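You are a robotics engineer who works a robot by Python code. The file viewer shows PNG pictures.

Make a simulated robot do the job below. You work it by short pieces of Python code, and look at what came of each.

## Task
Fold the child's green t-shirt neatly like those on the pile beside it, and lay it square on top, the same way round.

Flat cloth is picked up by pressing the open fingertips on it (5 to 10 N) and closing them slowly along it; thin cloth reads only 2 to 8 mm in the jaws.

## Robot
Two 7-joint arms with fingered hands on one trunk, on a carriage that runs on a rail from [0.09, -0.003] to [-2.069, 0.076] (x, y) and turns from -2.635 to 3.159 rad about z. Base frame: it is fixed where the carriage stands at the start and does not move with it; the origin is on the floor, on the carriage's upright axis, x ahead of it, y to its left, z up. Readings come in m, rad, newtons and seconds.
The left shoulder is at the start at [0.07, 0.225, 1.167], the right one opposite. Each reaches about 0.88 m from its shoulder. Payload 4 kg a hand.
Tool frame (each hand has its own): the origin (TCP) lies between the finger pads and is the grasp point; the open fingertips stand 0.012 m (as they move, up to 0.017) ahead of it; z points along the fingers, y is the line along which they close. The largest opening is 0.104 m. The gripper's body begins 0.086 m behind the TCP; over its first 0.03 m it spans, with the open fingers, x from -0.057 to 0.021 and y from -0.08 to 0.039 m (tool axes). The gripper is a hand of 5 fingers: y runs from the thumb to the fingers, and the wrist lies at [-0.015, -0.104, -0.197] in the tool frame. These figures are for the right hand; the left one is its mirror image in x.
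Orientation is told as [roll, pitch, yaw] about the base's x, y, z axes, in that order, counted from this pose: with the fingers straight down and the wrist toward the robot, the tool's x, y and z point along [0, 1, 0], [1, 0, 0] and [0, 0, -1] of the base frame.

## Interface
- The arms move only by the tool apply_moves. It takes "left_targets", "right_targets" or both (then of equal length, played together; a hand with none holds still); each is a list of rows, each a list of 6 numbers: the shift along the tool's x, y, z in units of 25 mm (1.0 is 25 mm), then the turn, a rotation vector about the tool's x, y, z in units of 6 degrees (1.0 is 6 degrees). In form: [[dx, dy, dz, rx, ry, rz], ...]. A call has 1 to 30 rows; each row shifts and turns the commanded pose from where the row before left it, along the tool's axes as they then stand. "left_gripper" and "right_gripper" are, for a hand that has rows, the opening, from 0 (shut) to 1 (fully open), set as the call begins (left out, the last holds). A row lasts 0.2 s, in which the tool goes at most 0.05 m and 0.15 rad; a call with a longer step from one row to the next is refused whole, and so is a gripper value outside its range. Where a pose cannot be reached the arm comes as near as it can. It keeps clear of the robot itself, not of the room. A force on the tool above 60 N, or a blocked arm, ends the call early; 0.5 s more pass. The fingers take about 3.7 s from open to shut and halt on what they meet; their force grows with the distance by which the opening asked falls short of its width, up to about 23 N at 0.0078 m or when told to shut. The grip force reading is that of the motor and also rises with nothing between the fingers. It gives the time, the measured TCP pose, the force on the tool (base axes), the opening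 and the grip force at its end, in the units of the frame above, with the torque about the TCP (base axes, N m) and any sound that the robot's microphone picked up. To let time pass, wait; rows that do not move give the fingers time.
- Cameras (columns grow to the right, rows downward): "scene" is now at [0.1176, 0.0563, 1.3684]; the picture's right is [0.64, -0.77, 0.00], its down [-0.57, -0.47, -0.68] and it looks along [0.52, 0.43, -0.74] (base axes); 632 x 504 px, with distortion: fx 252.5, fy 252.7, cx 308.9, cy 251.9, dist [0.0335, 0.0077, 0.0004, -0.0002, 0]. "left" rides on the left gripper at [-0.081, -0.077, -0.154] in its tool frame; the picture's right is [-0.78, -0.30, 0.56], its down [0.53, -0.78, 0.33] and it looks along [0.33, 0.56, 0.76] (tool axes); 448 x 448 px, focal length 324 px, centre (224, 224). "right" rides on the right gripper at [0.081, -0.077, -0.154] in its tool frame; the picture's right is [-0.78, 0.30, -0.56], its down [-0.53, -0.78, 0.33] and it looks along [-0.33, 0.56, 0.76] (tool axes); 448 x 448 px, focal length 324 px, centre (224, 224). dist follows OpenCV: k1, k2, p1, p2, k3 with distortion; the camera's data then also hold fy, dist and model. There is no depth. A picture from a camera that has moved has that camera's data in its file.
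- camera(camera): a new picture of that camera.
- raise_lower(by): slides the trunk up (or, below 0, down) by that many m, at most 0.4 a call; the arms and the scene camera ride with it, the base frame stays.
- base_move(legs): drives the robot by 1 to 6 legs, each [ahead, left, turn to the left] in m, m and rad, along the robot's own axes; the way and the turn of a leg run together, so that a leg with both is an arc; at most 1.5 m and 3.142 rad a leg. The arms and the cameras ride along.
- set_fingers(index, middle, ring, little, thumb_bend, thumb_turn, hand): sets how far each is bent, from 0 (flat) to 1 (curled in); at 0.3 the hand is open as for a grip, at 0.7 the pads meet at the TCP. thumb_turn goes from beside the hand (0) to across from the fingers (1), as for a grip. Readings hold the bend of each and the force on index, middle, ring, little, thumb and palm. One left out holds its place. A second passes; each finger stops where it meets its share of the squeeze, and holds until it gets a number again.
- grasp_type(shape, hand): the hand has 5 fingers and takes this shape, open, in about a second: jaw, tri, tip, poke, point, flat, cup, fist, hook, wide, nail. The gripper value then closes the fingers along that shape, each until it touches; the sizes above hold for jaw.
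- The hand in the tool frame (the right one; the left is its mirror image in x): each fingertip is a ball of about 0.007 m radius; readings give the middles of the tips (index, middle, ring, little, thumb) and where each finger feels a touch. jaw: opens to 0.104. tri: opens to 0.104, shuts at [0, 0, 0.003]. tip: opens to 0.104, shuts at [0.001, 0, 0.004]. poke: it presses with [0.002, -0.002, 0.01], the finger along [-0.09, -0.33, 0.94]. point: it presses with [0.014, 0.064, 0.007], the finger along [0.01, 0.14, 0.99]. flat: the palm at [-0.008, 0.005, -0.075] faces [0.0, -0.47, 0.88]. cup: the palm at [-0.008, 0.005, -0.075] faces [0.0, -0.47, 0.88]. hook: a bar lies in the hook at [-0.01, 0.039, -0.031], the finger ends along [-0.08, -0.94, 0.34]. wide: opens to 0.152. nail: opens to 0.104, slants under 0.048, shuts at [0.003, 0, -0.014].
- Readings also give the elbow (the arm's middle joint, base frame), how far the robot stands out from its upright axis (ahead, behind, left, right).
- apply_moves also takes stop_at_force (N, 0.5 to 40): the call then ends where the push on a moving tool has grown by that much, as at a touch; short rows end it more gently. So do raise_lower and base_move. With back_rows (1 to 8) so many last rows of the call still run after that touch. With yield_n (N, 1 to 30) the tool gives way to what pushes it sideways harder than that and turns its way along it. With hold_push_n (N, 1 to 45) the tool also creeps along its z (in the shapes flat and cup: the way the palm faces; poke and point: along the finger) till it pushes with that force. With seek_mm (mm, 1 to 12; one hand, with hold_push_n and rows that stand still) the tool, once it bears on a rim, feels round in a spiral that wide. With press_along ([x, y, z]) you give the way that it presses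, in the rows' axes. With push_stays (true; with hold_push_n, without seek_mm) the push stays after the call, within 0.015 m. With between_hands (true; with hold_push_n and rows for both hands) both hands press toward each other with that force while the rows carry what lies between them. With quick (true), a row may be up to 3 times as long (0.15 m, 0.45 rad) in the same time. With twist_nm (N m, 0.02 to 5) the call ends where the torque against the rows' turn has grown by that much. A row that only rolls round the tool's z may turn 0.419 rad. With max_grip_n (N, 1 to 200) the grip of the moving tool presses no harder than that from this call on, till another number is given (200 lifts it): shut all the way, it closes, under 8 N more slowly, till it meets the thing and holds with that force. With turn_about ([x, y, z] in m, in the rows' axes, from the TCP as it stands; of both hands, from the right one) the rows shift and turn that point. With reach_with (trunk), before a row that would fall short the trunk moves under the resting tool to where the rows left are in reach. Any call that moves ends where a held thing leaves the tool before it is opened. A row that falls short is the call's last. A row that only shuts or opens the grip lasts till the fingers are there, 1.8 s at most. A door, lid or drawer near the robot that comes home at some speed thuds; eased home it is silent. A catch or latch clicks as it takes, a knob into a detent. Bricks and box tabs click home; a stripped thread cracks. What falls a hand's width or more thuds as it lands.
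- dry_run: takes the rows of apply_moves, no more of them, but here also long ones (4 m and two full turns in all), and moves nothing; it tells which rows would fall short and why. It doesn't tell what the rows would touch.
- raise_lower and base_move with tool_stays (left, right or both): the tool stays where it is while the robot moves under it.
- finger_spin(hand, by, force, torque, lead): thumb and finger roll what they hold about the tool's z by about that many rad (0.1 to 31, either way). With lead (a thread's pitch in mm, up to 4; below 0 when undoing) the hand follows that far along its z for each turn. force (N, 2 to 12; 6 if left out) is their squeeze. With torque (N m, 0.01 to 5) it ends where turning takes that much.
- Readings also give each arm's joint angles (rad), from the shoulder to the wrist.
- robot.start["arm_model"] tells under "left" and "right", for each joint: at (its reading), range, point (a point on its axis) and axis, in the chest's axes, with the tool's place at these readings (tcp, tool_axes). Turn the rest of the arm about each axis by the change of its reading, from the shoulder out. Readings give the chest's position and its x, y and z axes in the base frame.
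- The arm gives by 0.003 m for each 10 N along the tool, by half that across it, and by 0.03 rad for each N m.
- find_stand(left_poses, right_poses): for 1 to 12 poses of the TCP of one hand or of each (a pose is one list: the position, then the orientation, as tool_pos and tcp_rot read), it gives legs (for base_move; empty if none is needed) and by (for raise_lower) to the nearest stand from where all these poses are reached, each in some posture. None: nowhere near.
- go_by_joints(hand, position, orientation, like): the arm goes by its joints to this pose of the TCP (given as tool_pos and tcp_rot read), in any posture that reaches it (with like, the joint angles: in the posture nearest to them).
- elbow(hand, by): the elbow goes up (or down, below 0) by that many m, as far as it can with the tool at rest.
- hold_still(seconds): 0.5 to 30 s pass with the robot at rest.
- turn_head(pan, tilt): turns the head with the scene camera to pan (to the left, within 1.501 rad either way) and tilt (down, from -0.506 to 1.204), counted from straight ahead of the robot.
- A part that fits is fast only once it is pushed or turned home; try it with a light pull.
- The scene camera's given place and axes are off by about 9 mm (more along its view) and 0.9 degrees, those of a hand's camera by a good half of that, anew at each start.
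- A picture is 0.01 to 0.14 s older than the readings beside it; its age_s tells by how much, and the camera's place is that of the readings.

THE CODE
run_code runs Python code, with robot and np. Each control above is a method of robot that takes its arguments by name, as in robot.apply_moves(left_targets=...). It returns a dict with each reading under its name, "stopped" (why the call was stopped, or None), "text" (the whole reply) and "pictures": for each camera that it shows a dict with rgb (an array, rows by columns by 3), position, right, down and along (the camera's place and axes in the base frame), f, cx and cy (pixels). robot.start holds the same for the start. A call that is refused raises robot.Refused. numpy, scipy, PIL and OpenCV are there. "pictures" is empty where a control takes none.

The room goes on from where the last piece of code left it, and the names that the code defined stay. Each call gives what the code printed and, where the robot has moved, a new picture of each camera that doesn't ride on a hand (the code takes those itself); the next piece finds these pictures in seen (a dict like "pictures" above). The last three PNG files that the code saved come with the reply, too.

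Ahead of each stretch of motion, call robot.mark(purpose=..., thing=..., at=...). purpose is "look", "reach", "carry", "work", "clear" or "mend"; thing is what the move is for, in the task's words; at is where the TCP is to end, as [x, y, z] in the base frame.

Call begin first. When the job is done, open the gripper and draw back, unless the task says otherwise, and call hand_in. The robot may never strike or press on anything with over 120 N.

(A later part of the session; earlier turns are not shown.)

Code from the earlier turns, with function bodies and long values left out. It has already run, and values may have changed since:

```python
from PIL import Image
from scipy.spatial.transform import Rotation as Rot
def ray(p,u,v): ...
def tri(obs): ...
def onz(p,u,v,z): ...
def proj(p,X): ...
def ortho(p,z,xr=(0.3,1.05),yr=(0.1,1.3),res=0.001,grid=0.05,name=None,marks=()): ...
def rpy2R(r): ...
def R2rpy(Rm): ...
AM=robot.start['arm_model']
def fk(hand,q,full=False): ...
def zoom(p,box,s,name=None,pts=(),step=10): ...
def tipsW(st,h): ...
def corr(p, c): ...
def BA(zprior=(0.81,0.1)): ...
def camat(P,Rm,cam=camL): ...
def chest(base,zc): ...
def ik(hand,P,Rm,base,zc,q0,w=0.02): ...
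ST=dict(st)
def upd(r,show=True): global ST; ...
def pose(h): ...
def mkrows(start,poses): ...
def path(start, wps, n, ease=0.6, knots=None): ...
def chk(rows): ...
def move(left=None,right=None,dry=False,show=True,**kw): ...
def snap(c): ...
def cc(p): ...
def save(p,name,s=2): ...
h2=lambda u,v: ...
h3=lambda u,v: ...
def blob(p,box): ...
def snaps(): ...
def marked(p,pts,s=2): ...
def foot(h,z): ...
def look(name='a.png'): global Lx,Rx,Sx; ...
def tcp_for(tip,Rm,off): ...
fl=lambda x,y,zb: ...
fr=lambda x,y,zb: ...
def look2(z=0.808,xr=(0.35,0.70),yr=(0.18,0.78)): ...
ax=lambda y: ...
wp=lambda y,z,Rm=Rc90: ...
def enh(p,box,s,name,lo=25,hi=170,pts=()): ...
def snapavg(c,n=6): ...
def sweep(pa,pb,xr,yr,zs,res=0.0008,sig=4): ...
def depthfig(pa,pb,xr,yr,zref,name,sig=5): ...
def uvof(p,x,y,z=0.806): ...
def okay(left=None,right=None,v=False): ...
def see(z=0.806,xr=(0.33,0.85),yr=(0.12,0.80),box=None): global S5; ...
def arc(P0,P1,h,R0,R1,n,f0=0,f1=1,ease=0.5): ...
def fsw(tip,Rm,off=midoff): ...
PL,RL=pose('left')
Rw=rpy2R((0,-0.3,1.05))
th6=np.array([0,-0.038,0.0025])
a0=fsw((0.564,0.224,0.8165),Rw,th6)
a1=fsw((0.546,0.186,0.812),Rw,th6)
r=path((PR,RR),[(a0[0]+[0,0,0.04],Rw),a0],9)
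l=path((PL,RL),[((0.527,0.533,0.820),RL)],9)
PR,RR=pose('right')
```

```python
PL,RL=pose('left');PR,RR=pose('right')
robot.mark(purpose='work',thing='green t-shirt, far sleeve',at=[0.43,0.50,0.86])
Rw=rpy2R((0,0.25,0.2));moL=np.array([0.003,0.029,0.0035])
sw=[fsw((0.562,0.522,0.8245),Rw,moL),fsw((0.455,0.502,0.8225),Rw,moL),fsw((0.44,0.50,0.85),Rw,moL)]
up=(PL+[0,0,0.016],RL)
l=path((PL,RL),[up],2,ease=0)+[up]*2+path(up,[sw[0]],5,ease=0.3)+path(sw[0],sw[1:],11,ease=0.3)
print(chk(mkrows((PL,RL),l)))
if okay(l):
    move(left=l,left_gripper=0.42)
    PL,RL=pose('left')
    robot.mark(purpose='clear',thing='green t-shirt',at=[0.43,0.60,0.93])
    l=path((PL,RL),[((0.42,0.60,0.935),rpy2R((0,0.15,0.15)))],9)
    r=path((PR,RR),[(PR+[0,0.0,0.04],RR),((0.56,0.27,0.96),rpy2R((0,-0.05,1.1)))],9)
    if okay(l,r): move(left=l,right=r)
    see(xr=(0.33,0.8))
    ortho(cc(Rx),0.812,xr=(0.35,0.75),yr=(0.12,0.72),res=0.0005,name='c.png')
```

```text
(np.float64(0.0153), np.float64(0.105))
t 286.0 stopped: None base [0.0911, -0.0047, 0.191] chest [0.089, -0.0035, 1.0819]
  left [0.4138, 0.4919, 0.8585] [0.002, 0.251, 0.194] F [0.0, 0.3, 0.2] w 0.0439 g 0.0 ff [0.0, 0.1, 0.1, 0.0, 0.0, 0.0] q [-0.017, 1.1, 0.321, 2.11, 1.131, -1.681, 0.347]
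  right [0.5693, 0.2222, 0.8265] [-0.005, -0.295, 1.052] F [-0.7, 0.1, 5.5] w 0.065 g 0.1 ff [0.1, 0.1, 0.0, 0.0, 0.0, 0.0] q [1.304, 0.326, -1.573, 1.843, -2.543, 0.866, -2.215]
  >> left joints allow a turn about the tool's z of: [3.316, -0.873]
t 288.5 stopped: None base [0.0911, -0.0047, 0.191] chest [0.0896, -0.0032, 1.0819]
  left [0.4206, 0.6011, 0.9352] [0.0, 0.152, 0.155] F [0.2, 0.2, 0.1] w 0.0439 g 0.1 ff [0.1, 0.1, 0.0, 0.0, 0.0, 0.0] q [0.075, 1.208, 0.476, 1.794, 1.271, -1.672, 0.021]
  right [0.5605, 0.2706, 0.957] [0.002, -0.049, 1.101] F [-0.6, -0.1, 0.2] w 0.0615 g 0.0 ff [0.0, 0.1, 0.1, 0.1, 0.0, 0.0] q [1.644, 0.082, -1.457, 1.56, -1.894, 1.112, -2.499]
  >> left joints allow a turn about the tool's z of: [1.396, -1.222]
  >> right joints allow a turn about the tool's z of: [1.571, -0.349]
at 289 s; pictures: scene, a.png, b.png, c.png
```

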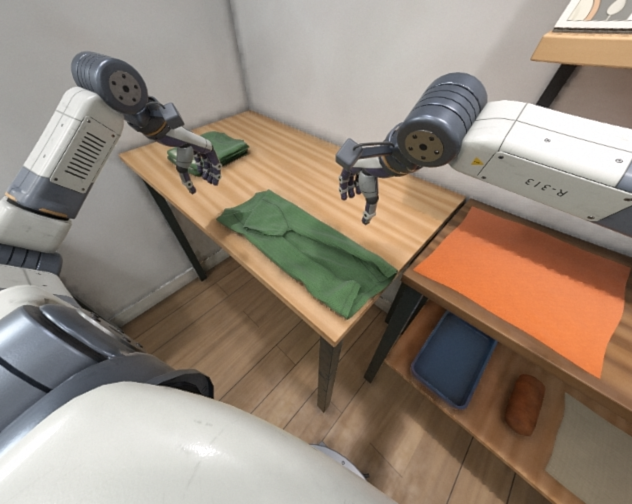

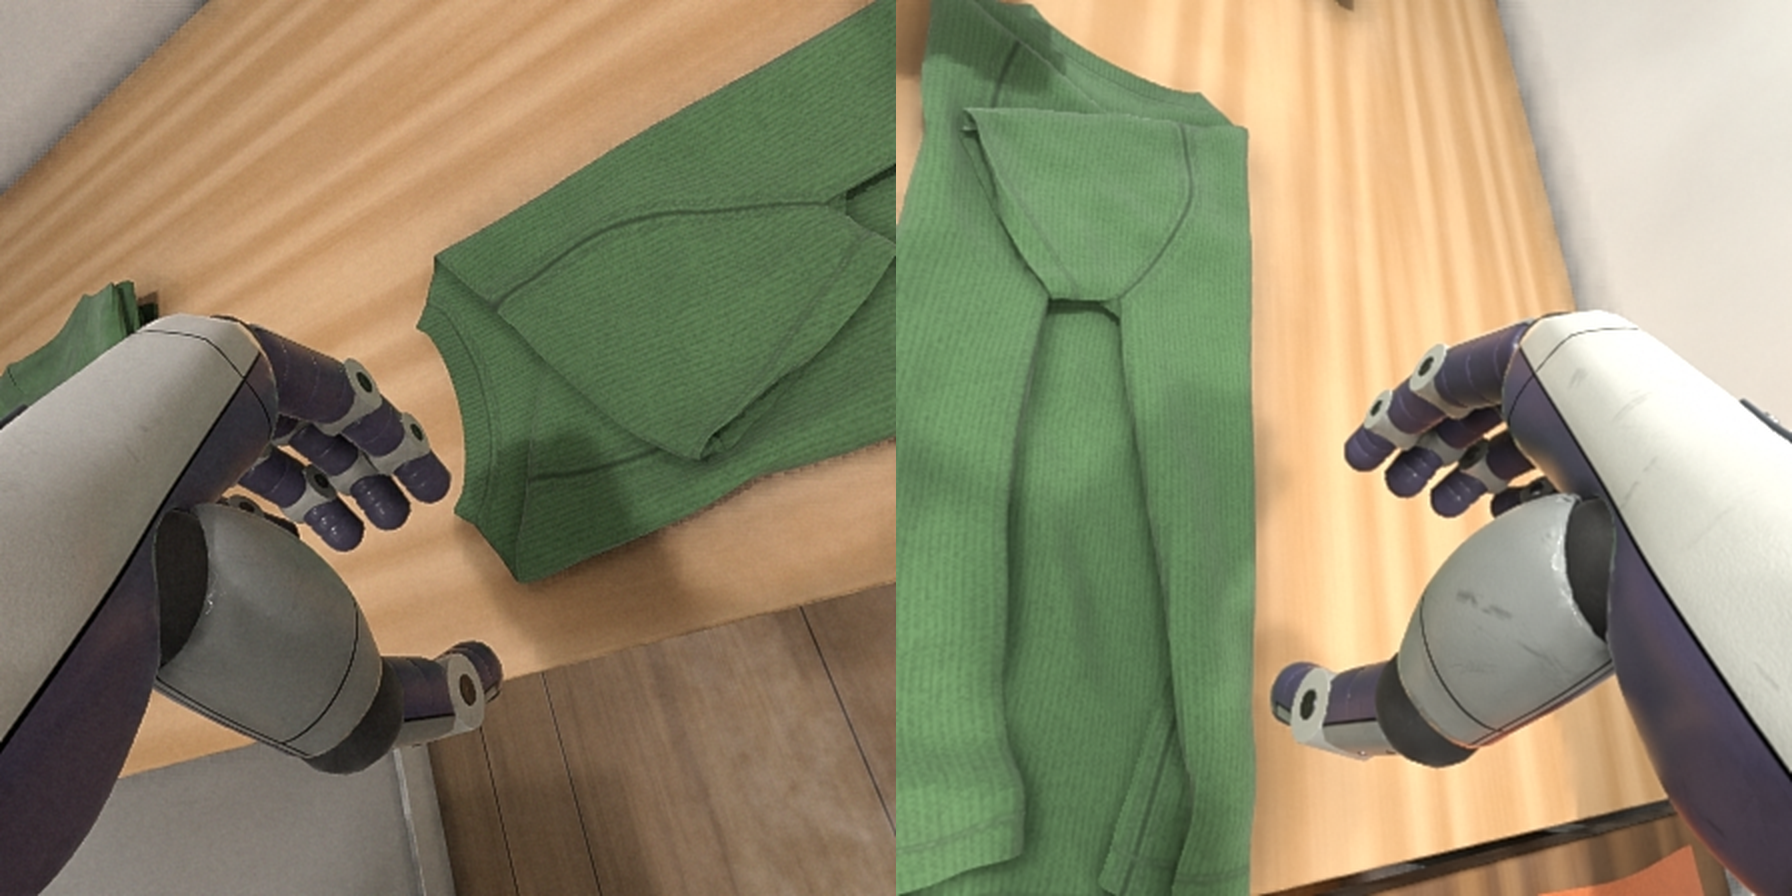

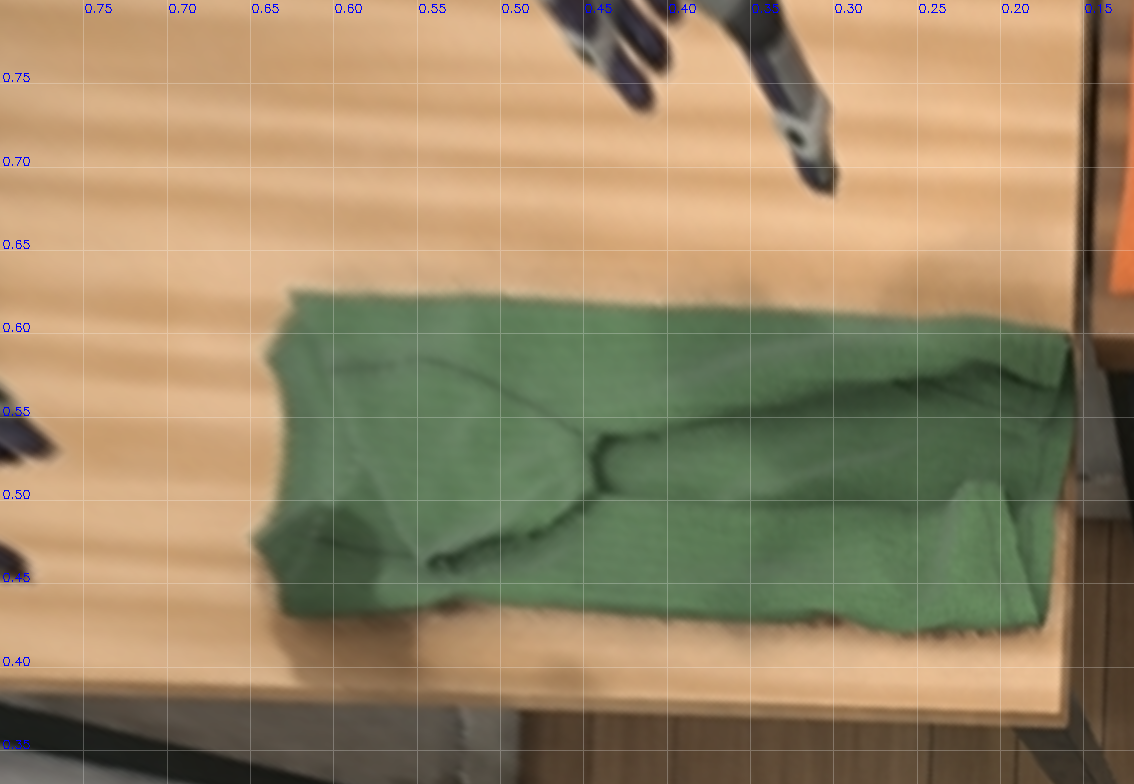

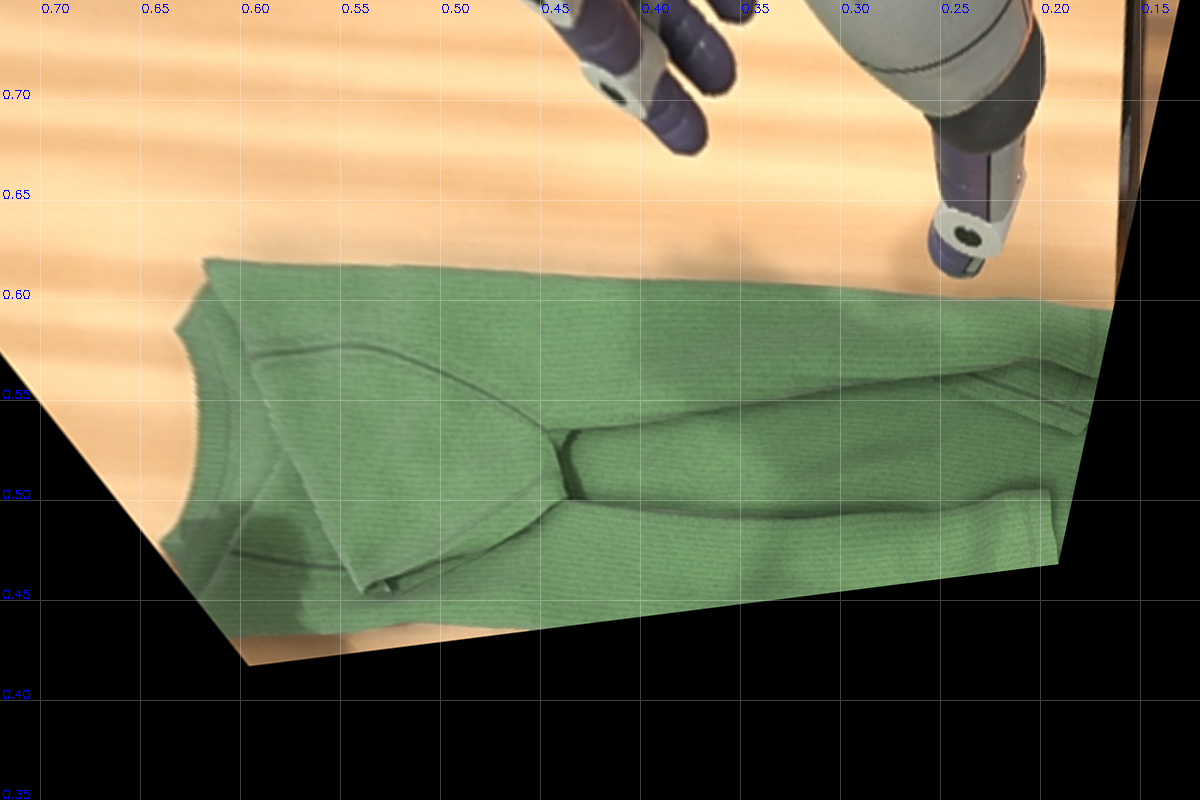

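```python
def Rx_(a): return Rot.from_rotvec([a,0,0]).as_matrix()
def Ry_(a): return Rot.from_rotvec([0,a,0]).as_matrix()
ql0=np.array(ST['left_joint angles']);qr0=np.array(ST['right_joint angles'])
for hd in (0.7,0.8,0.9,1.0):
  for zc in (1.08,1.02):
    o=[]
    for lyaw,lean in((-1.57,0.15),(-1.35,0.15),(-1.2,0.1)):
        q,e1,e2=ik('left',(0.45,0.594,0.813),Ry_(-lean)@rpy2R((0,0,lyaw)),(0.09,-0.003,hd),zc,np.array([1.0,0.5,-0.4,1.0,1.2,-1.6,-1.6]));o.append(f'L{lyaw}: q4 {q[3]:.2f} q7 {q[6]:.2f} e{e1*1000:.0f}')
    for ryaw in(1.57,1.4):
        q,e1,e2=ik('right',(0.597,0.588,0.813),rpy2R((0,-0.03,ryaw)),(0.09,-0.003,hd),zc,np.array([1.5,0.4,-1.8,0.9,-2,0.7,-2.4]));o.append(f'R{ryaw}: q4 {q[3]:.2f} q6 {q[5]:.2f} q7 {q[6]:.2f} e{e1*1000:.0f}')
    print(hd,zc,' | '.join(o))
Lp=[list((0.45,0.594,0.813))+list(R2rpy(Ry_(-0.15)@rpy2R((0,0,-1.5)))),list((0.44,0.40,0.97))+list(R2rpy(Ry_(-0.15)@rpy2R((0,0.2,-1.5)))),list((0.435,0.20,0.84))+list(R2rpy(Ry_(-0.15)@rpy2R((0,0.4,-1.5))))]
Rp_=[[0.597,0.588,0.813,0,-0.03,1.54],[0.59,0.39,0.97,0,-0.2,1.54],[0.582,0.19,0.84,0,-0.4,1.54]]
r=robot.find_stand(left_poses=[[float(x) for x in p] for p in Lp],right_poses=Rp_);print(r['text'])
```

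```text
0.7 1.08 L-1.57: q4 0.38 q7 -2.22 e0 | L-1.35: q4 0.61 q7 -1.93 e0 | L-1.2: q4 0.67 q7 -1.76 e0 | R1.57: q4 0.69 q6 0.57 q7 -2.98 e26 | R1.4: q4 0.54 q6 0.65 q7 -2.98 e18
0.7 1.02 L-1.57: q4 0.46 q7 -2.11 e0 | L-1.35: q4 0.66 q7 -1.84 e0 | L-1.2: q4 0.72 q7 -1.67 e0 | R1.57: q4 0.73 q6 0.67 q7 -2.98 e25 | R1.4: q4 0.58 q6 0.75 q7 -2.98 e16
0.8 1.08 L-1.57: q4 0.13 q7 -2.34 e7 | L-1.35: q4 0.16 q7 -2.15 e1 | L-1.2: q4 0.34 q7 -1.91 e0 | R1.57: q4 0.78 q6 0.61 q7 -2.98 e19 | R1.4: q4 0.63 q6 0.69 q7 -2.98 e9
0.8 1.02 L-1.57: q4 0.13 q7 -2.29 e6 | L-1.35: q4 0.29 q7 -2.03 e0 | L-1.2: q4 0.43 q7 -1.81 e0 | R1.57: q4 0.82 q6 0.71 q7 -2.98 e18 | R1.4: q4 0.67 q6 0.79 q7 -2.98 e8
0.9 1.08 L-1.57: q4 0.12 q7 -2.34 e17 | L-1.35: q4 0.12 q7 -2.16 e11 | L-1.2: q4 0.13 q7 -2.01 e8 | R1.57: q4 0.87 q6 0.63 q7 -2.98 e13 | R1.4: q4 0.73 q6 0.72 q7 -2.98 e3
0.9 1.02 L-1.57: q4 0.12 q7 -2.29 e16 | L-1.35: q4 0.12 q7 -2.11 e9 | L-1.2: q4 0.13 q7 -1.96 e7 | R1.57: q4 0.91 q6 0.74 q7 -2.98 e13 | R1.4: q4 0.77 q6 0.83 q7 -2.98 e2
1.0 1.08 L-1.57: q4 0.12 q7 -2.34 e28 | L-1.35: q4 0.12 q7 -2.17 e21 | L-1.2: q4 0.12 q7 -2.02 e19 | R1.57: q4 0.97 q6 0.65 q7 -2.98 e8 | R1.4: q4 0.89 q6 0.77 q7 -2.91 e0
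1.0 1.02 L-1.57: q4 0.12 q7 -2.30 e27 | L-1.35: q4 0.12 q7 -2.11 e20 | L-1.2: q4 0.12 q7 -1.96 e17 | R1.57: q4 1.00 q6 0.76 q7 -2.98 e8 | R1.4: q4 0.92 q6 0.87 q7 -2.91 e0
legs: None
by: None
at 289 s; pictures: scene
```

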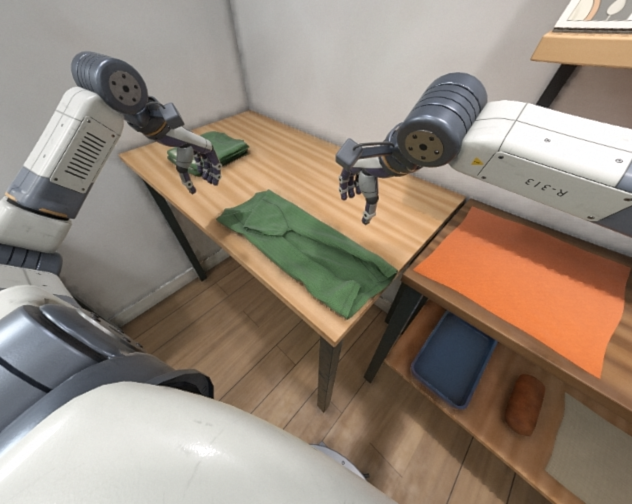

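```python
rng=np.random.default_rng(0)
def allik(hand,P,Rm,base,zc,n=25):
    rg=np.array(AM[hand]['range']);S=[]
    for i in range(n):
        q0=rg[:,0]+(rg[:,1]-rg[:,0])*rng.uniform(0.1,0.9,7);q0[0]=rng.uniform(0.5,2);q0[1]=rng.uniform(0,1)
        q,e1,e2=ik(hand,P,Rm,base,zc,q0,w=0.003);S.append((e1+e2*0.2,q))
    S.sort(key=lambda s:s[0]);return S
def elb(hand,q,base,zc):
    c,Rc=chest(base,zc);return (Rc@fk(hand,q,True)[2].T).T+c
for hd in(0.7,0.8,0.9):
    b=(0.09,-0.003,hd)
    S=allik('right',(0.597,0.588,0.813),rpy2R((0,-0.04,1.5)),b,1.05)
    print('heading',hd)
    for e,q in S[:8]: print('  ',round(e*1000,1),q.round(2),elb('right',q,b,1.05)[3].round(2))
```

```text
heading 0.7
   23.0 [ 1.44 -0.36 -0.5   0.12 -2.4   0.87  2.66] [0.44 0.17 1.02]
   23.0 [ 1.44 -0.36 -0.62  0.12 -2.28  0.86  2.67] [0.44 0.17 1.02]
   23.0 [ 1.48 -0.33 -1.45  0.12 -1.44  0.82  2.69] [0.44 0.17 1.02]
   23.0 [ 1.5  -0.33 -1.72  0.12 -1.17  0.8   2.68] [0.44 0.17 1.02]
   23.0 [ 1.53 -0.34 -2.19  0.12 -0.67  0.78  2.65] [0.44 0.17 1.02]
   23.0 [ 1.51 -0.33 -1.81  0.12  2.06 -0.79 -0.47] [0.44 0.17 1.02]
   23.0 [ 1.5  -0.33 -1.67  0.12  1.92 -0.8  -0.46] [0.44 0.17 1.02]
   23.0 [ 1.48 -0.33 -1.42  0.12  1.66 -0.82 -0.46] [0.44 0.17 1.02]
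heading 0.8
   0.0 [ 1.39 -0.28 -0.11  0.23  0.35 -1.   -0.48] [0.46 0.19 1.01]
   0.0 [ 1.4  -0.23 -0.58  0.23 -2.34  0.97  2.71] [0.46 0.19 1.01]
   0.0 [ 1.47 -0.19 -1.27  0.23  1.48 -0.89 -0.39] [0.47 0.18 1.02]
   0.0 [ 1.42 -0.37  0.75  0.23 -0.43 -0.99 -0.6 ] [0.45 0.2  1.02]
   0.0 [ 1.39 -0.25 -0.35  0.23  0.58 -0.98 -0.45] [0.46 0.19 1.01]
   0.0 [ 1.6  -0.23 -2.55  0.23 -0.29  0.77  2.65] [0.47 0.19 1.04]
   0.0 [ 1.44 -0.38  0.96  0.23 -0.62 -0.98 -0.62] [0.44 0.2  1.02]
   0.0 [ 1.41 -0.36  0.72  0.23 -0.4  -0.99 -0.6 ] [0.45 0.2  1.01]
heading 0.9
   0.0 [ 1.21 -0.34  0.46  0.67 -0.18 -1.22 -0.62] [0.42 0.22 0.95]
   0.0 [ 1.28  0.04 -0.81  0.67  0.92 -1.07 -0.19] [0.52 0.17 0.96]
   0.0 [ 1.2  -0.07 -0.39  0.67  0.55 -1.17 -0.31] [0.48 0.18 0.94]
   0.0 [ 1.17 -0.21  0.05  0.67  0.17 -1.22 -0.47] [0.45 0.2  0.94]
   0.0 [ 1.17 -0.16 -0.1   0.67  0.3  -1.21 -0.41] [0.46 0.2  0.94]
   0.0 [ 1.29  0.06 -0.87  0.67  0.97 -1.05 -0.17] [0.52 0.17 0.97]
   0.0 [ 1.23 -0.38  0.6   0.67 -0.29 -1.21 -0.67] [0.41 0.22 0.96]
   0.0 [ 1.17 -0.2   0.01  0.67  0.2  -1.22 -0.45] [0.45 0.2  0.94]
at 289 s; pictures: none, as the robot has not moved
```

```python
def Lrot(yaw,lean,pitch=0): return rpy2R((0,0,yaw))@np.eye(3) if False else Rot.from_rotvec(-lean*np.array([np.cos(yaw+np.pi),np.sin(yaw+np.pi),0])).as_matrix()@rpy2R((0,pitch,yaw))
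print(Lrot(-1.57,0.3)[:,2],Lrot(-1.1,0.3)[:,2])
def simpath(hand,poses,b,zc,q0):
    q=np.array(q0);o=[]
    for P,Rm in poses:
        q,e1,e2=ik(hand,P,Rm,b,zc,q);o.append((q,e1,e2,elb(hand,q,b,zc)[3]))
    return o
for hd,zc in((0.87,1.05),(0.95,1.05)):
    b=(0.09,-0.003,hd);print('=== heading',hd)
    for yaw,lean in((-1.1,0.2),(-1.1,0.3),(-1.3,0.3),(-1.3,0.4),(-1.5,0.4)):
        q,e1,e2=ik('left',(0.45,0.594,0.813),Lrot(yaw,lean),b,zc,[1.2,0.3,-0.4,0.7,1.1,-1.5,-1.7]);print('L',yaw,lean,q.round(2),round(e1*1000,1))
    Rpath=arc((0.597,0.588,0.813),(0.582,0.19,0.84),0.13,rpy2R((0,-0.04,1.5)),rpy2R((0,-0.35,1.5)),8,ease=0);Rpath=[((0.597,0.588,0.813),rpy2R((0,-0.04,1.5)))]+Rpath
    for q0 in([1.35,0.15,-1.1,0.6,1.2,-1.0,-0.15],):
        for q,e1,e2,el in simpath('right',Rpath,b,zc,q0): print('  R',q.round(2),round(e1*1000,1),el.round(2))
    Lpath=[((0.45,0.594,0.813),Lrot(-1.2,0.3))]+arc((0.45,0.594,0.813),(0.437,0.2,0.84),0.13,Lrot(-1.2,0.3),Lrot(-1.6,0.15,0.35),8,ease=0)
    for q,e1,e2,el in simpath('left',Lpath,b,zc,[1.2,0.3,-0.4,0.7,1.1,-1.5,-1.7]): print('  L',q.round(2),round(e1*1000,1),el.round(2))
```

```text
[ 0.2955  0.0002 -0.9553] [ 0.2634  0.134  -0.9553]
=== heading 0.87
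L -1.1 0.2 [ 1.22  0.13 -0.46  0.66  1.17 -1.74 -1.72] 0.0
L -1.1 0.3 [ 1.14  0.18 -0.44  0.83  1.2  -1.69 -1.71] 0.0
L -1.3 0.3 [ 1.24  0.12 -0.45  0.6   1.2  -1.78 -1.97] 0.0
L -1.3 0.4 [ 1.16  0.17 -0.44  0.76  1.24 -1.74 -1.96] 0.0
L -1.5 0.4 [ 1.29  0.1  -0.44  0.47  1.21 -1.82 -2.25] 0.0
  R [ 1.37  0.03 -1.11  0.58  1.19 -0.97 -0.18] 0.0 [0.52 0.17 0.99]
  R [ 1.38  0.18 -1.1   0.88  1.16 -1.05 -0.02] 0.0 [0.56 0.13 1.  ]
  R [ 1.38  0.35 -1.08  1.19  1.15 -1.13  0.11] 0.0 [0.59 0.09 1.  ]
  R [ 1.36  0.54 -1.03  1.48  1.17 -1.19  0.21] 0.0 [0.62 0.03 1.  ]
  R [ 1.31  0.74 -0.97  1.75  1.21 -1.21  0.28] 0.0 [ 0.64 -0.04  0.99]
  R [ 1.22  0.97 -0.91  1.98  1.27 -1.14  0.31] 0.0 [ 0.64 -0.12  0.99]
  R [ 1.09  1.21 -0.88  2.16  1.31 -0.97  0.3 ] 0.0 [ 0.63 -0.2   1.  ]
  R [ 0.96  1.43 -0.95  2.27  1.3  -0.7   0.27] 0.0 [ 0.6  -0.27  1.02]
  R [ 0.84  1.54 -1.05  2.29  1.16 -0.44  0.3 ] 0.0 [ 0.58 -0.29  1.04]
  L [ 1.19  0.15 -0.45  0.72  1.2  -1.74 -1.84] 0.0 [0.14 0.47 0.94]
  L [ 1.21  0.15 -0.46  0.88  1.21 -1.84 -1.71] 0.0 [0.14 0.47 0.95]
  L [ 1.21  0.13 -0.47  1.08  1.23 -1.93 -1.54] 0.0 [0.14 0.47 0.95]
  L [ 1.21  0.1  -0.51  1.28  1.28 -1.99 -1.35] 0.0 [0.15 0.46 0.95]
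  L [ 1.22  0.07 -0.61  1.46  1.36 -1.99 -1.16] 0.0 [0.16 0.45 0.95]
  L [ 1.2   0.   -0.69  1.59  1.36 -1.99 -1.01] 0.0 [0.18 0.43 0.94]
  L [ 1.15 -0.07 -0.79  1.68  1.32 -1.97 -0.91] 0.0 [0.19 0.41 0.92]
  L [ 1.09 -0.12 -0.91  1.73  1.25 -1.94 -0.87] 0.0 [0.2  0.39 0.9 ]
  L [ 1.02 -0.13 -1.02  1.73  1.18 -1.89 -0.9 ] 0.0 [0.2  0.38 0.88]
=== heading 0.95
L -1.1 0.2 [ 1.35 -0.02 -0.46  0.37  1.12 -1.68 -1.85] 0.0
L -1.1 0.3 [ 1.22  0.05 -0.47  0.65  1.17 -1.66 -1.79] 0.0
L -1.3 0.3 [ 1.41 -0.05 -0.44  0.22  1.13 -1.7  -2.15] 0.2
L -1.3 0.4 [ 1.25  0.04 -0.45  0.56  1.2  -1.71 -2.06] 0.0
L -1.5 0.4 [ 1.44 -0.06 -0.42  0.13  1.13 -1.74 -2.41] 3.6
  R [ 1.33  0.21 -1.11  0.78  1.16 -1.   -0.06] 0.0 [0.55 0.16 0.98]
  R [ 1.36  0.33 -1.1   1.02  1.14 -1.07  0.05] 0.0 [0.58 0.13 0.99]
  R [ 1.36  0.49 -1.06  1.29  1.15 -1.15  0.16] 0.0 [0.61 0.09 0.99]
  R [ 1.34  0.67 -1.01  1.57  1.18 -1.2   0.25] 0.0 [0.63 0.03 1.  ]
  R [ 1.29  0.87 -0.95  1.82  1.23 -1.2   0.31] 0.0 [ 0.65 -0.04  1.  ]
  R [ 1.2   1.11 -0.89  2.04  1.3  -1.11  0.34] 0.0 [ 0.65 -0.12  1.  ]
  R [ 1.09  1.38 -0.91  2.21  1.35 -0.89  0.33] 0.0 [ 0.63 -0.21  1.02]
  R [ 0.99  1.61 -1.02  2.31  1.32 -0.6   0.29] 0.0 [ 0.6  -0.27  1.06]
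  R [ 0.91  1.7  -1.19  2.34  1.13 -0.34  0.36] 0.0 [ 0.58 -0.29  1.07]
  L [ 1.29  0.02 -0.46  0.5   1.16 -1.7  -1.94] 0.0 [0.14 0.45 0.97]
  L [ 1.28  0.03 -0.47  0.72  1.17 -1.81 -1.79] 0.0 [0.14 0.45 0.97]
  L [ 1.26  0.02 -0.48  0.95  1.18 -1.91 -1.61] 0.0 [0.14 0.45 0.96]
  L [ 1.24 -0.02 -0.51  1.18  1.22 -1.99 -1.42] 0.0 [0.15 0.44 0.96]
  L [ 1.24 -0.04 -0.62  1.36  1.31 -1.99 -1.22] 0.0 [0.16 0.44 0.95]
  L [ 1.21 -0.1  -0.71  1.51  1.32 -1.99 -1.07] 0.0 [0.17 0.42 0.95]
  L [ 1.16 -0.16 -0.8   1.61  1.28 -1.98 -0.97] 0.0 [0.19 0.4  0.93]
  L [ 1.09 -0.21 -0.92  1.66  1.22 -1.94 -0.93] 0.0 [0.19 0.38 0.91]
  L [ 1.02 -0.21 -1.04  1.66  1.16 -1.89 -0.96] 0.0 [0.19 0.37 0.89]
at 289 s; pictures: none, as the robot has not moved
```

```python
L_strip,R_strip=Lx,Rx
robot.mark(purpose='reach',thing='green t-shirt, shoulder corners',at=[0.45,0.594,0.86])
r=upd(robot.base_move(legs=[[0,0,0.68]],tool_stays='both'))
r=upd(robot.turn_head(pan=-0.15,tilt=0.83),False)
PL,RL=pose('left')
RLg=Lrot(-1.3,0.3)
l=path((PL,RL),[((0.45,0.594,0.862),RLg)],14,ease=0.4)
print(chk(mkrows((PL,RL),l)))
okay(l+path(l[-1],[((0.45,0.594,0.808),RLg)],3),v=True)
```

```text
t 294.7 stopped: None base [0.0915, -0.0038, 0.882] chest [0.0896, -0.0033, 1.0817]
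  left [0.4136, 0.6042, 0.9346] [-0.003, 0.155, 0.166] F [0.2, 0.1, 0.1] w 0.0439 g 0.1 ff [0.0, 0.0, 0.0, 0.1, 0.0, 0.0] q [1.237, 0.344, -0.679, 1.22, 1.002, -1.632, -0.147]
  right [0.5575, 0.2755, 0.9575] [0.002, -0.049, 1.115] F [-0.5, -0.3, 0.2] w 0.0615 g 0.0 ff [0.0, 0.0, 0.1, 0.1, 0.0, 0.0] q [1.642, 1.028, -1.422, 2.175, -1.977, 1.3, -2.182]
(np.float64(0.0072), np.float64(0.133))
    ok
at 296 s; pictures: scene
```

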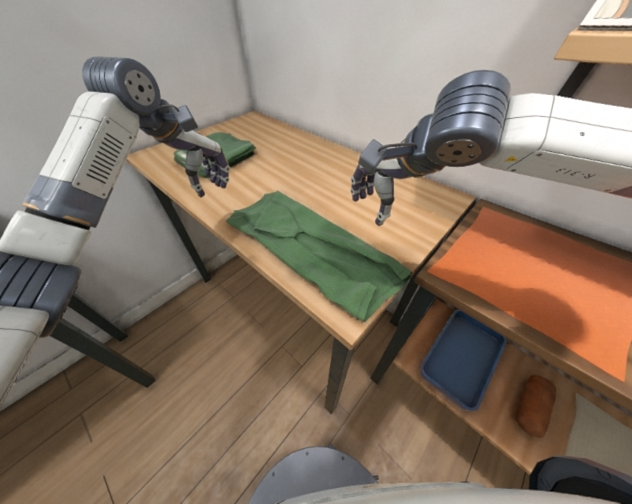

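```python
move(left=l,left_gripper=0.38)
b=(0.0895,-0.003,0.882)
Ph=(0.597,0.586,0.875);Rh=(0,-0.04,1.5)
qf,e1,e2=ik('right',Ph,rpy2R(Rh),b,1.0817,[1.37,0.03,-1.11,0.58,1.19,-0.97,-0.18]);print(qf.round(2),e1)
robot.mark(purpose='reach',thing='green t-shirt, far shoulder corner',at=list(Ph))
try:
    r=upd(robot.go_by_joints(hand='right',position=list(Ph),orientation=list(Rh),like=[float(x) for x in qf]))
except robot.Refused as e: print('refused',e)
look()
```

```text
t 299.6 stopped: None base [0.0915, -0.0038, 0.882] chest [0.0894, -0.0032, 1.0817]
  left [0.4499, 0.5938, 0.8616] [0.3, 0.0, -1.304] F [0.0, 0.2, -0.1] w 0.0387 g 0.2 ff [0.0, 0.1, 0.1, 0.1, 0.0, 0.1] q [1.311, 0.157, -0.665, 0.572, 1.407, -1.735, -1.95]
  right [0.5572, 0.2757, 0.9574] [0.002, -0.049, 1.115] F [-0.7, -0.2, 0.2] w 0.0615 g 0.1 ff [0.0, 0.0, 0.0, 0.1, 0.0, 0.1] q [1.642, 1.028, -1.424, 2.175, -1.977, 1.3, -2.182]
  >> left joints allow a turn about the tool's z of: [0.175, -3.84]
[ 1.41  0.08 -1.1   0.65  1.19 -1.02 -0.13] 5.594036061474739e-06
t 304.4 stopped: None base [0.0915, -0.0038, 0.882] chest [0.0897, -0.0033, 1.0821]
  left [0.4503, 0.5938, 0.8619] [0.298, 0.002, -1.304] F [0.0, 0.4, -0.2] w 0.0387 g 0.1 ff [0.0, 0.0, 0.0, 0.0, 0.0, 0.0] q [1.312, 0.155, -0.665, 0.571, 1.407, -1.735, -1.95]
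  right [0.5968, 0.5861, 0.8751] [-0.002, -0.038, 1.499] F [-0.7, -0.5, 0.2] w 0.0615 g 0.1 ff [0.0, 0.0, 0.1, 0.0, 0.0, 0.0] q [1.384, 0.052, -1.018, 0.641, 1.112, -1.047, -0.15]
at 304 s; pictures: scene, a.png
```

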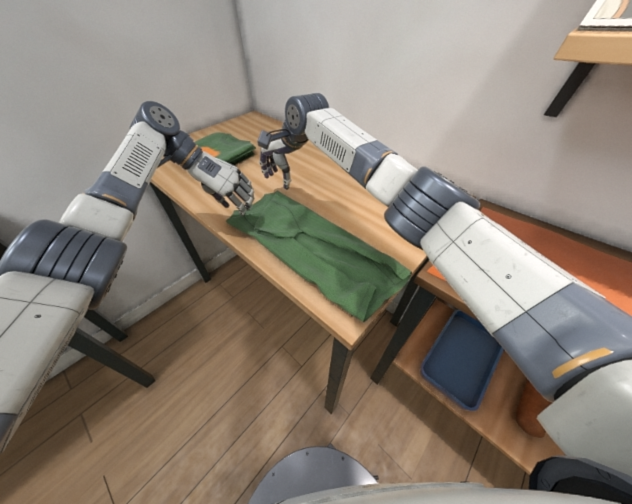

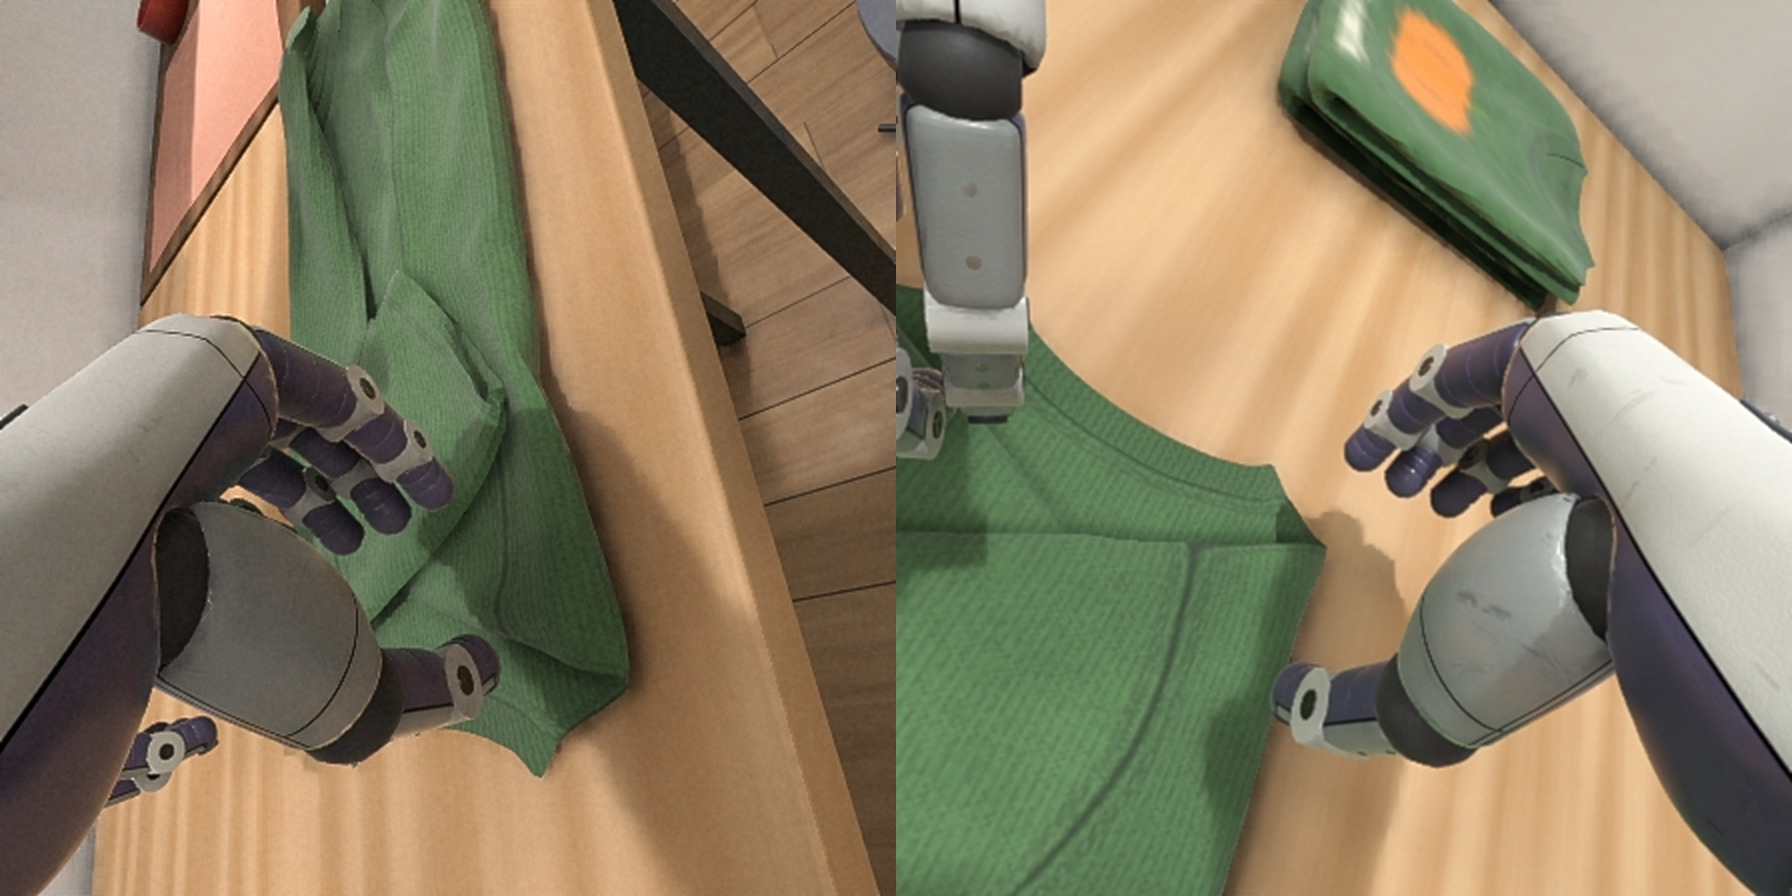

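```python
R_pile1=snapavg('right',4)
def tipsat(P,Rm,hand,g=0.38):
    s=1 if hand=='right' else -1;h=0.0075+0.052*g
    T=np.array([[0.006*s,h,0.0035],[-0.011*s,h,0.004],[-0.028*s,h,0],[0,-h,0.0025]])
    return np.array(P)+T@Rm.T
GL=np.array([0.453,0.596,0.8135]);GR=np.array([0.598,0.587,0.8135]);RRg=rpy2R((0,-0.03,1.5))
mk=list(tipsat(GL,RLg,'left'))+list(tipsat(GR,RRg,'right'));print(np.round(mk,3))
a=ortho(cc(Lx),0.811,xr=(0.40,0.66),yr=(0.50,0.68),res=0.0003,marks=mk,grid=0.02)
b_=ortho(cc(Rx),0.811,xr=(0.40,0.66),yr=(0.50,0.68),res=0.0003,marks=mk,grid=0.02)
Image.fromarray(np.hstack([a,b_])).save('c.png')
PL,RL=pose('left');PR,RR=pose('right')
RLe=Lrot(-1.55,0.25,0.25);RRe=rpy2R((0,-0.3,1.5))
l=path((PL,RL),[(GL,RLg)],2)+arc(GL,(0.445,0.229,0.845),0.10,RLg,RLe,24)
r=path((PR,RR),[(GR,RRg)],2)+arc(GR,(0.588,0.213,0.845),0.10,RRg,RRe,24)
print(move(l,r,dry=True)['text'][:0])
```

```text
[[0.456 0.568 0.808]
 [0.472 0.573 0.813]
 [0.486 0.577 0.822]
 [0.446 0.622 0.811]
 [0.594 0.615 0.811]
 [0.611 0.614 0.81 ]
 [0.628 0.612 0.814]
 [0.596 0.56  0.81 ]]
[(np.float64(0.0282), np.float64(0.016)), (np.float64(0.0308), np.float64(0.014))]
every row is in reach
left fingertips at the last pose, as now bent (base frame): [[0.444, 0.205, 0.834], [0.46, 0.204, 0.838], [0.475, 0.204, 0.846], [0.488, 0.198, 0.86], [0.445, 0.257, 0.849]]
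right fingertips at the last pose, as now bent (base frame): [[0.585, 0.25, 0.851], [0.602, 0.249, 0.851], [0.619, 0.248, 0.856], [0.634, 0.245, 0.868], [0.586, 0.176, 0.83]]
at 304 s; pictures: scene, c.png
```

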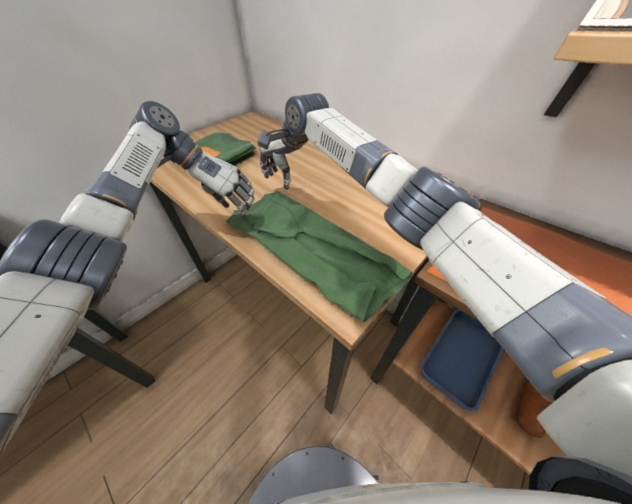

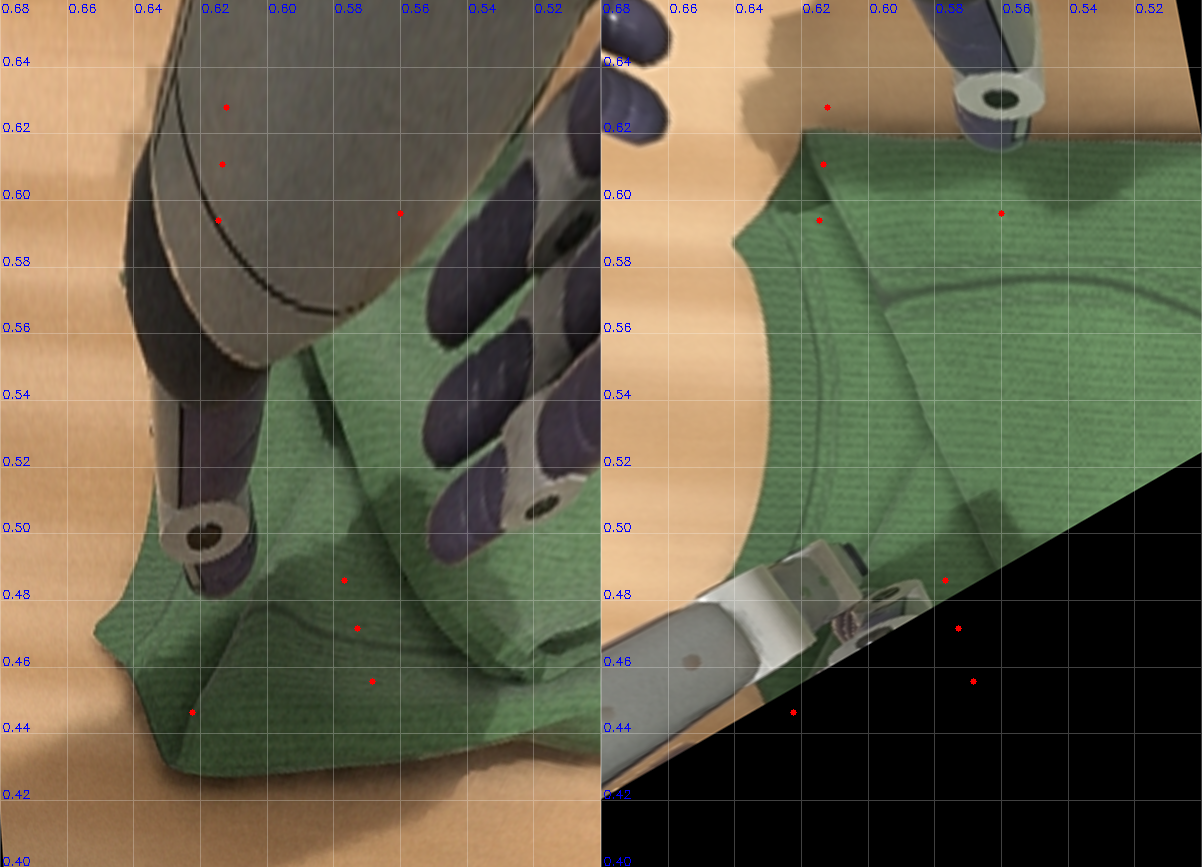

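```python
GL=np.array([0.452,0.599,0.8195]);GR=np.array([0.598,0.589,0.8175])
robot.mark(purpose='reach',thing='green t-shirt, shoulder corners',at=[0.452,0.599,0.815])
move(left=path((PL,RL),[(GL,RLg)],7),right=path((PR,RR),[(GR,RRg)],7),left_gripper=0.38,right_gripper=0.38,show=False)
move(left=[pose('left')]*4,right=[pose('right')]*4,hold_push_n=7)
print(tipsW(ST,'left'),tipsW(ST,'right'))
```

```text
t 307.4 stopped: None base [0.0915, -0.0038, 0.882] chest [0.0884, -0.0046, 1.0822]
  left [0.4536, 0.5983, 0.8165] [0.304, -0.004, -1.299] F [-1.1, 0.2, 4.4] w 0.0393 g 0.1 ff [0.0, 0.1, 0.0, 0.1, 0.0, 0.1] q [1.304, 0.106, -0.67, 0.403, 1.379, -1.665, -2.08]
  right [0.5975, 0.5882, 0.8157] [0.003, -0.031, 1.499] F [-0.2, -0.3, 7.0] w 0.0389 g 0.0 ff [0.1, 0.0, 0.0, 0.1, 0.0, 0.0] q [1.318, 0.0, -1.002, 0.511, 1.108, -0.949, -0.241]
  >> left joints allow a turn about the tool's z of: [0.0, -4.363]
  >> right joints allow a turn about the tool's z of: [1.047, -0.175]
[[0.4563 0.5722 0.8107]
 [0.4718 0.5751 0.8163]
 [0.4855 0.58   0.8245]
 [0.4972 0.5792 0.8412]
 [0.4471 0.6267 0.8133]] [[0.5932 0.6161 0.8127]
 [0.6109 0.6138 0.8132]
 [0.6276 0.6145 0.8166]
 [0.6429 0.6135 0.8281]
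 [0.5952 0.5617 0.8121]]
at 307 s; pictures: scene
```

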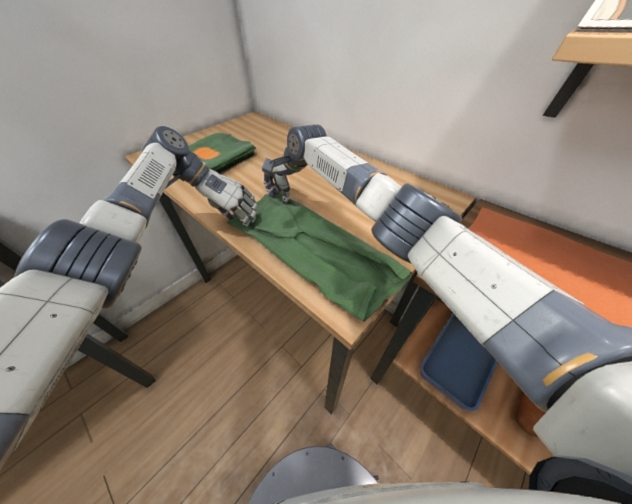

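```python
PL,RL=pose('left');PR,RR=pose('right')
RL2=Lrot(-1.3,0.3,-0.04)
move(left=path((PL,RL),[(PL,RL2)],2,ease=0)+[(PL,RL2)]*1,right=[(PR,RR)]*3,hold_push_n=7,show=False)
print(ST['left_contact_force'],tipsW(ST,'left')[[0,1,4]])
move(left=[pose('left')]*9,right=[pose('right')]*9,hold_push_n=7,left_gripper=0.0,right_gripper=0.0)
look()
S5=snapavg('scene',4);enh(S5,(200,150,430,330),5,'b.png',lo=10,hi=200)
```

```text
[-0.9, 1.5, 6.1] [[0.4559 0.5722 0.8106]
 [0.4714 0.5752 0.8161]
 [0.4472 0.6268 0.8111]]
t 312.5 stopped: None base [0.0915, -0.0038, 0.882] chest [0.0884, -0.0051, 1.0821]
  left [0.4551, 0.5978, 0.8156] [0.302, -0.038, -1.307] F [0.9, -0.4, 7.7] w 0.0006 g 22.9 ff [0.1, 0.0, 0.1, 0.0, 0.0, 0.0] q [1.395, 0.033, -0.663, 0.143, 1.386, -1.66, -2.217]
  right [0.5976, 0.5883, 0.8151] [0.003, -0.033, 1.499] F [-1.9, -2.0, 6.6] w 0.0 g 23.4 ff [0.0, 0.1, 0.0, 0.0, 0.1, 0.1] q [1.318, -0.002, -1.0, 0.508, 1.11, -0.946, -0.244]
  >> left joints allow a turn about the tool's z of: [0.0, -4.363]
  >> right joints allow a turn about the tool's z of: [1.047, -0.175]
at 313 s; pictures: scene, a.png, b.png
```

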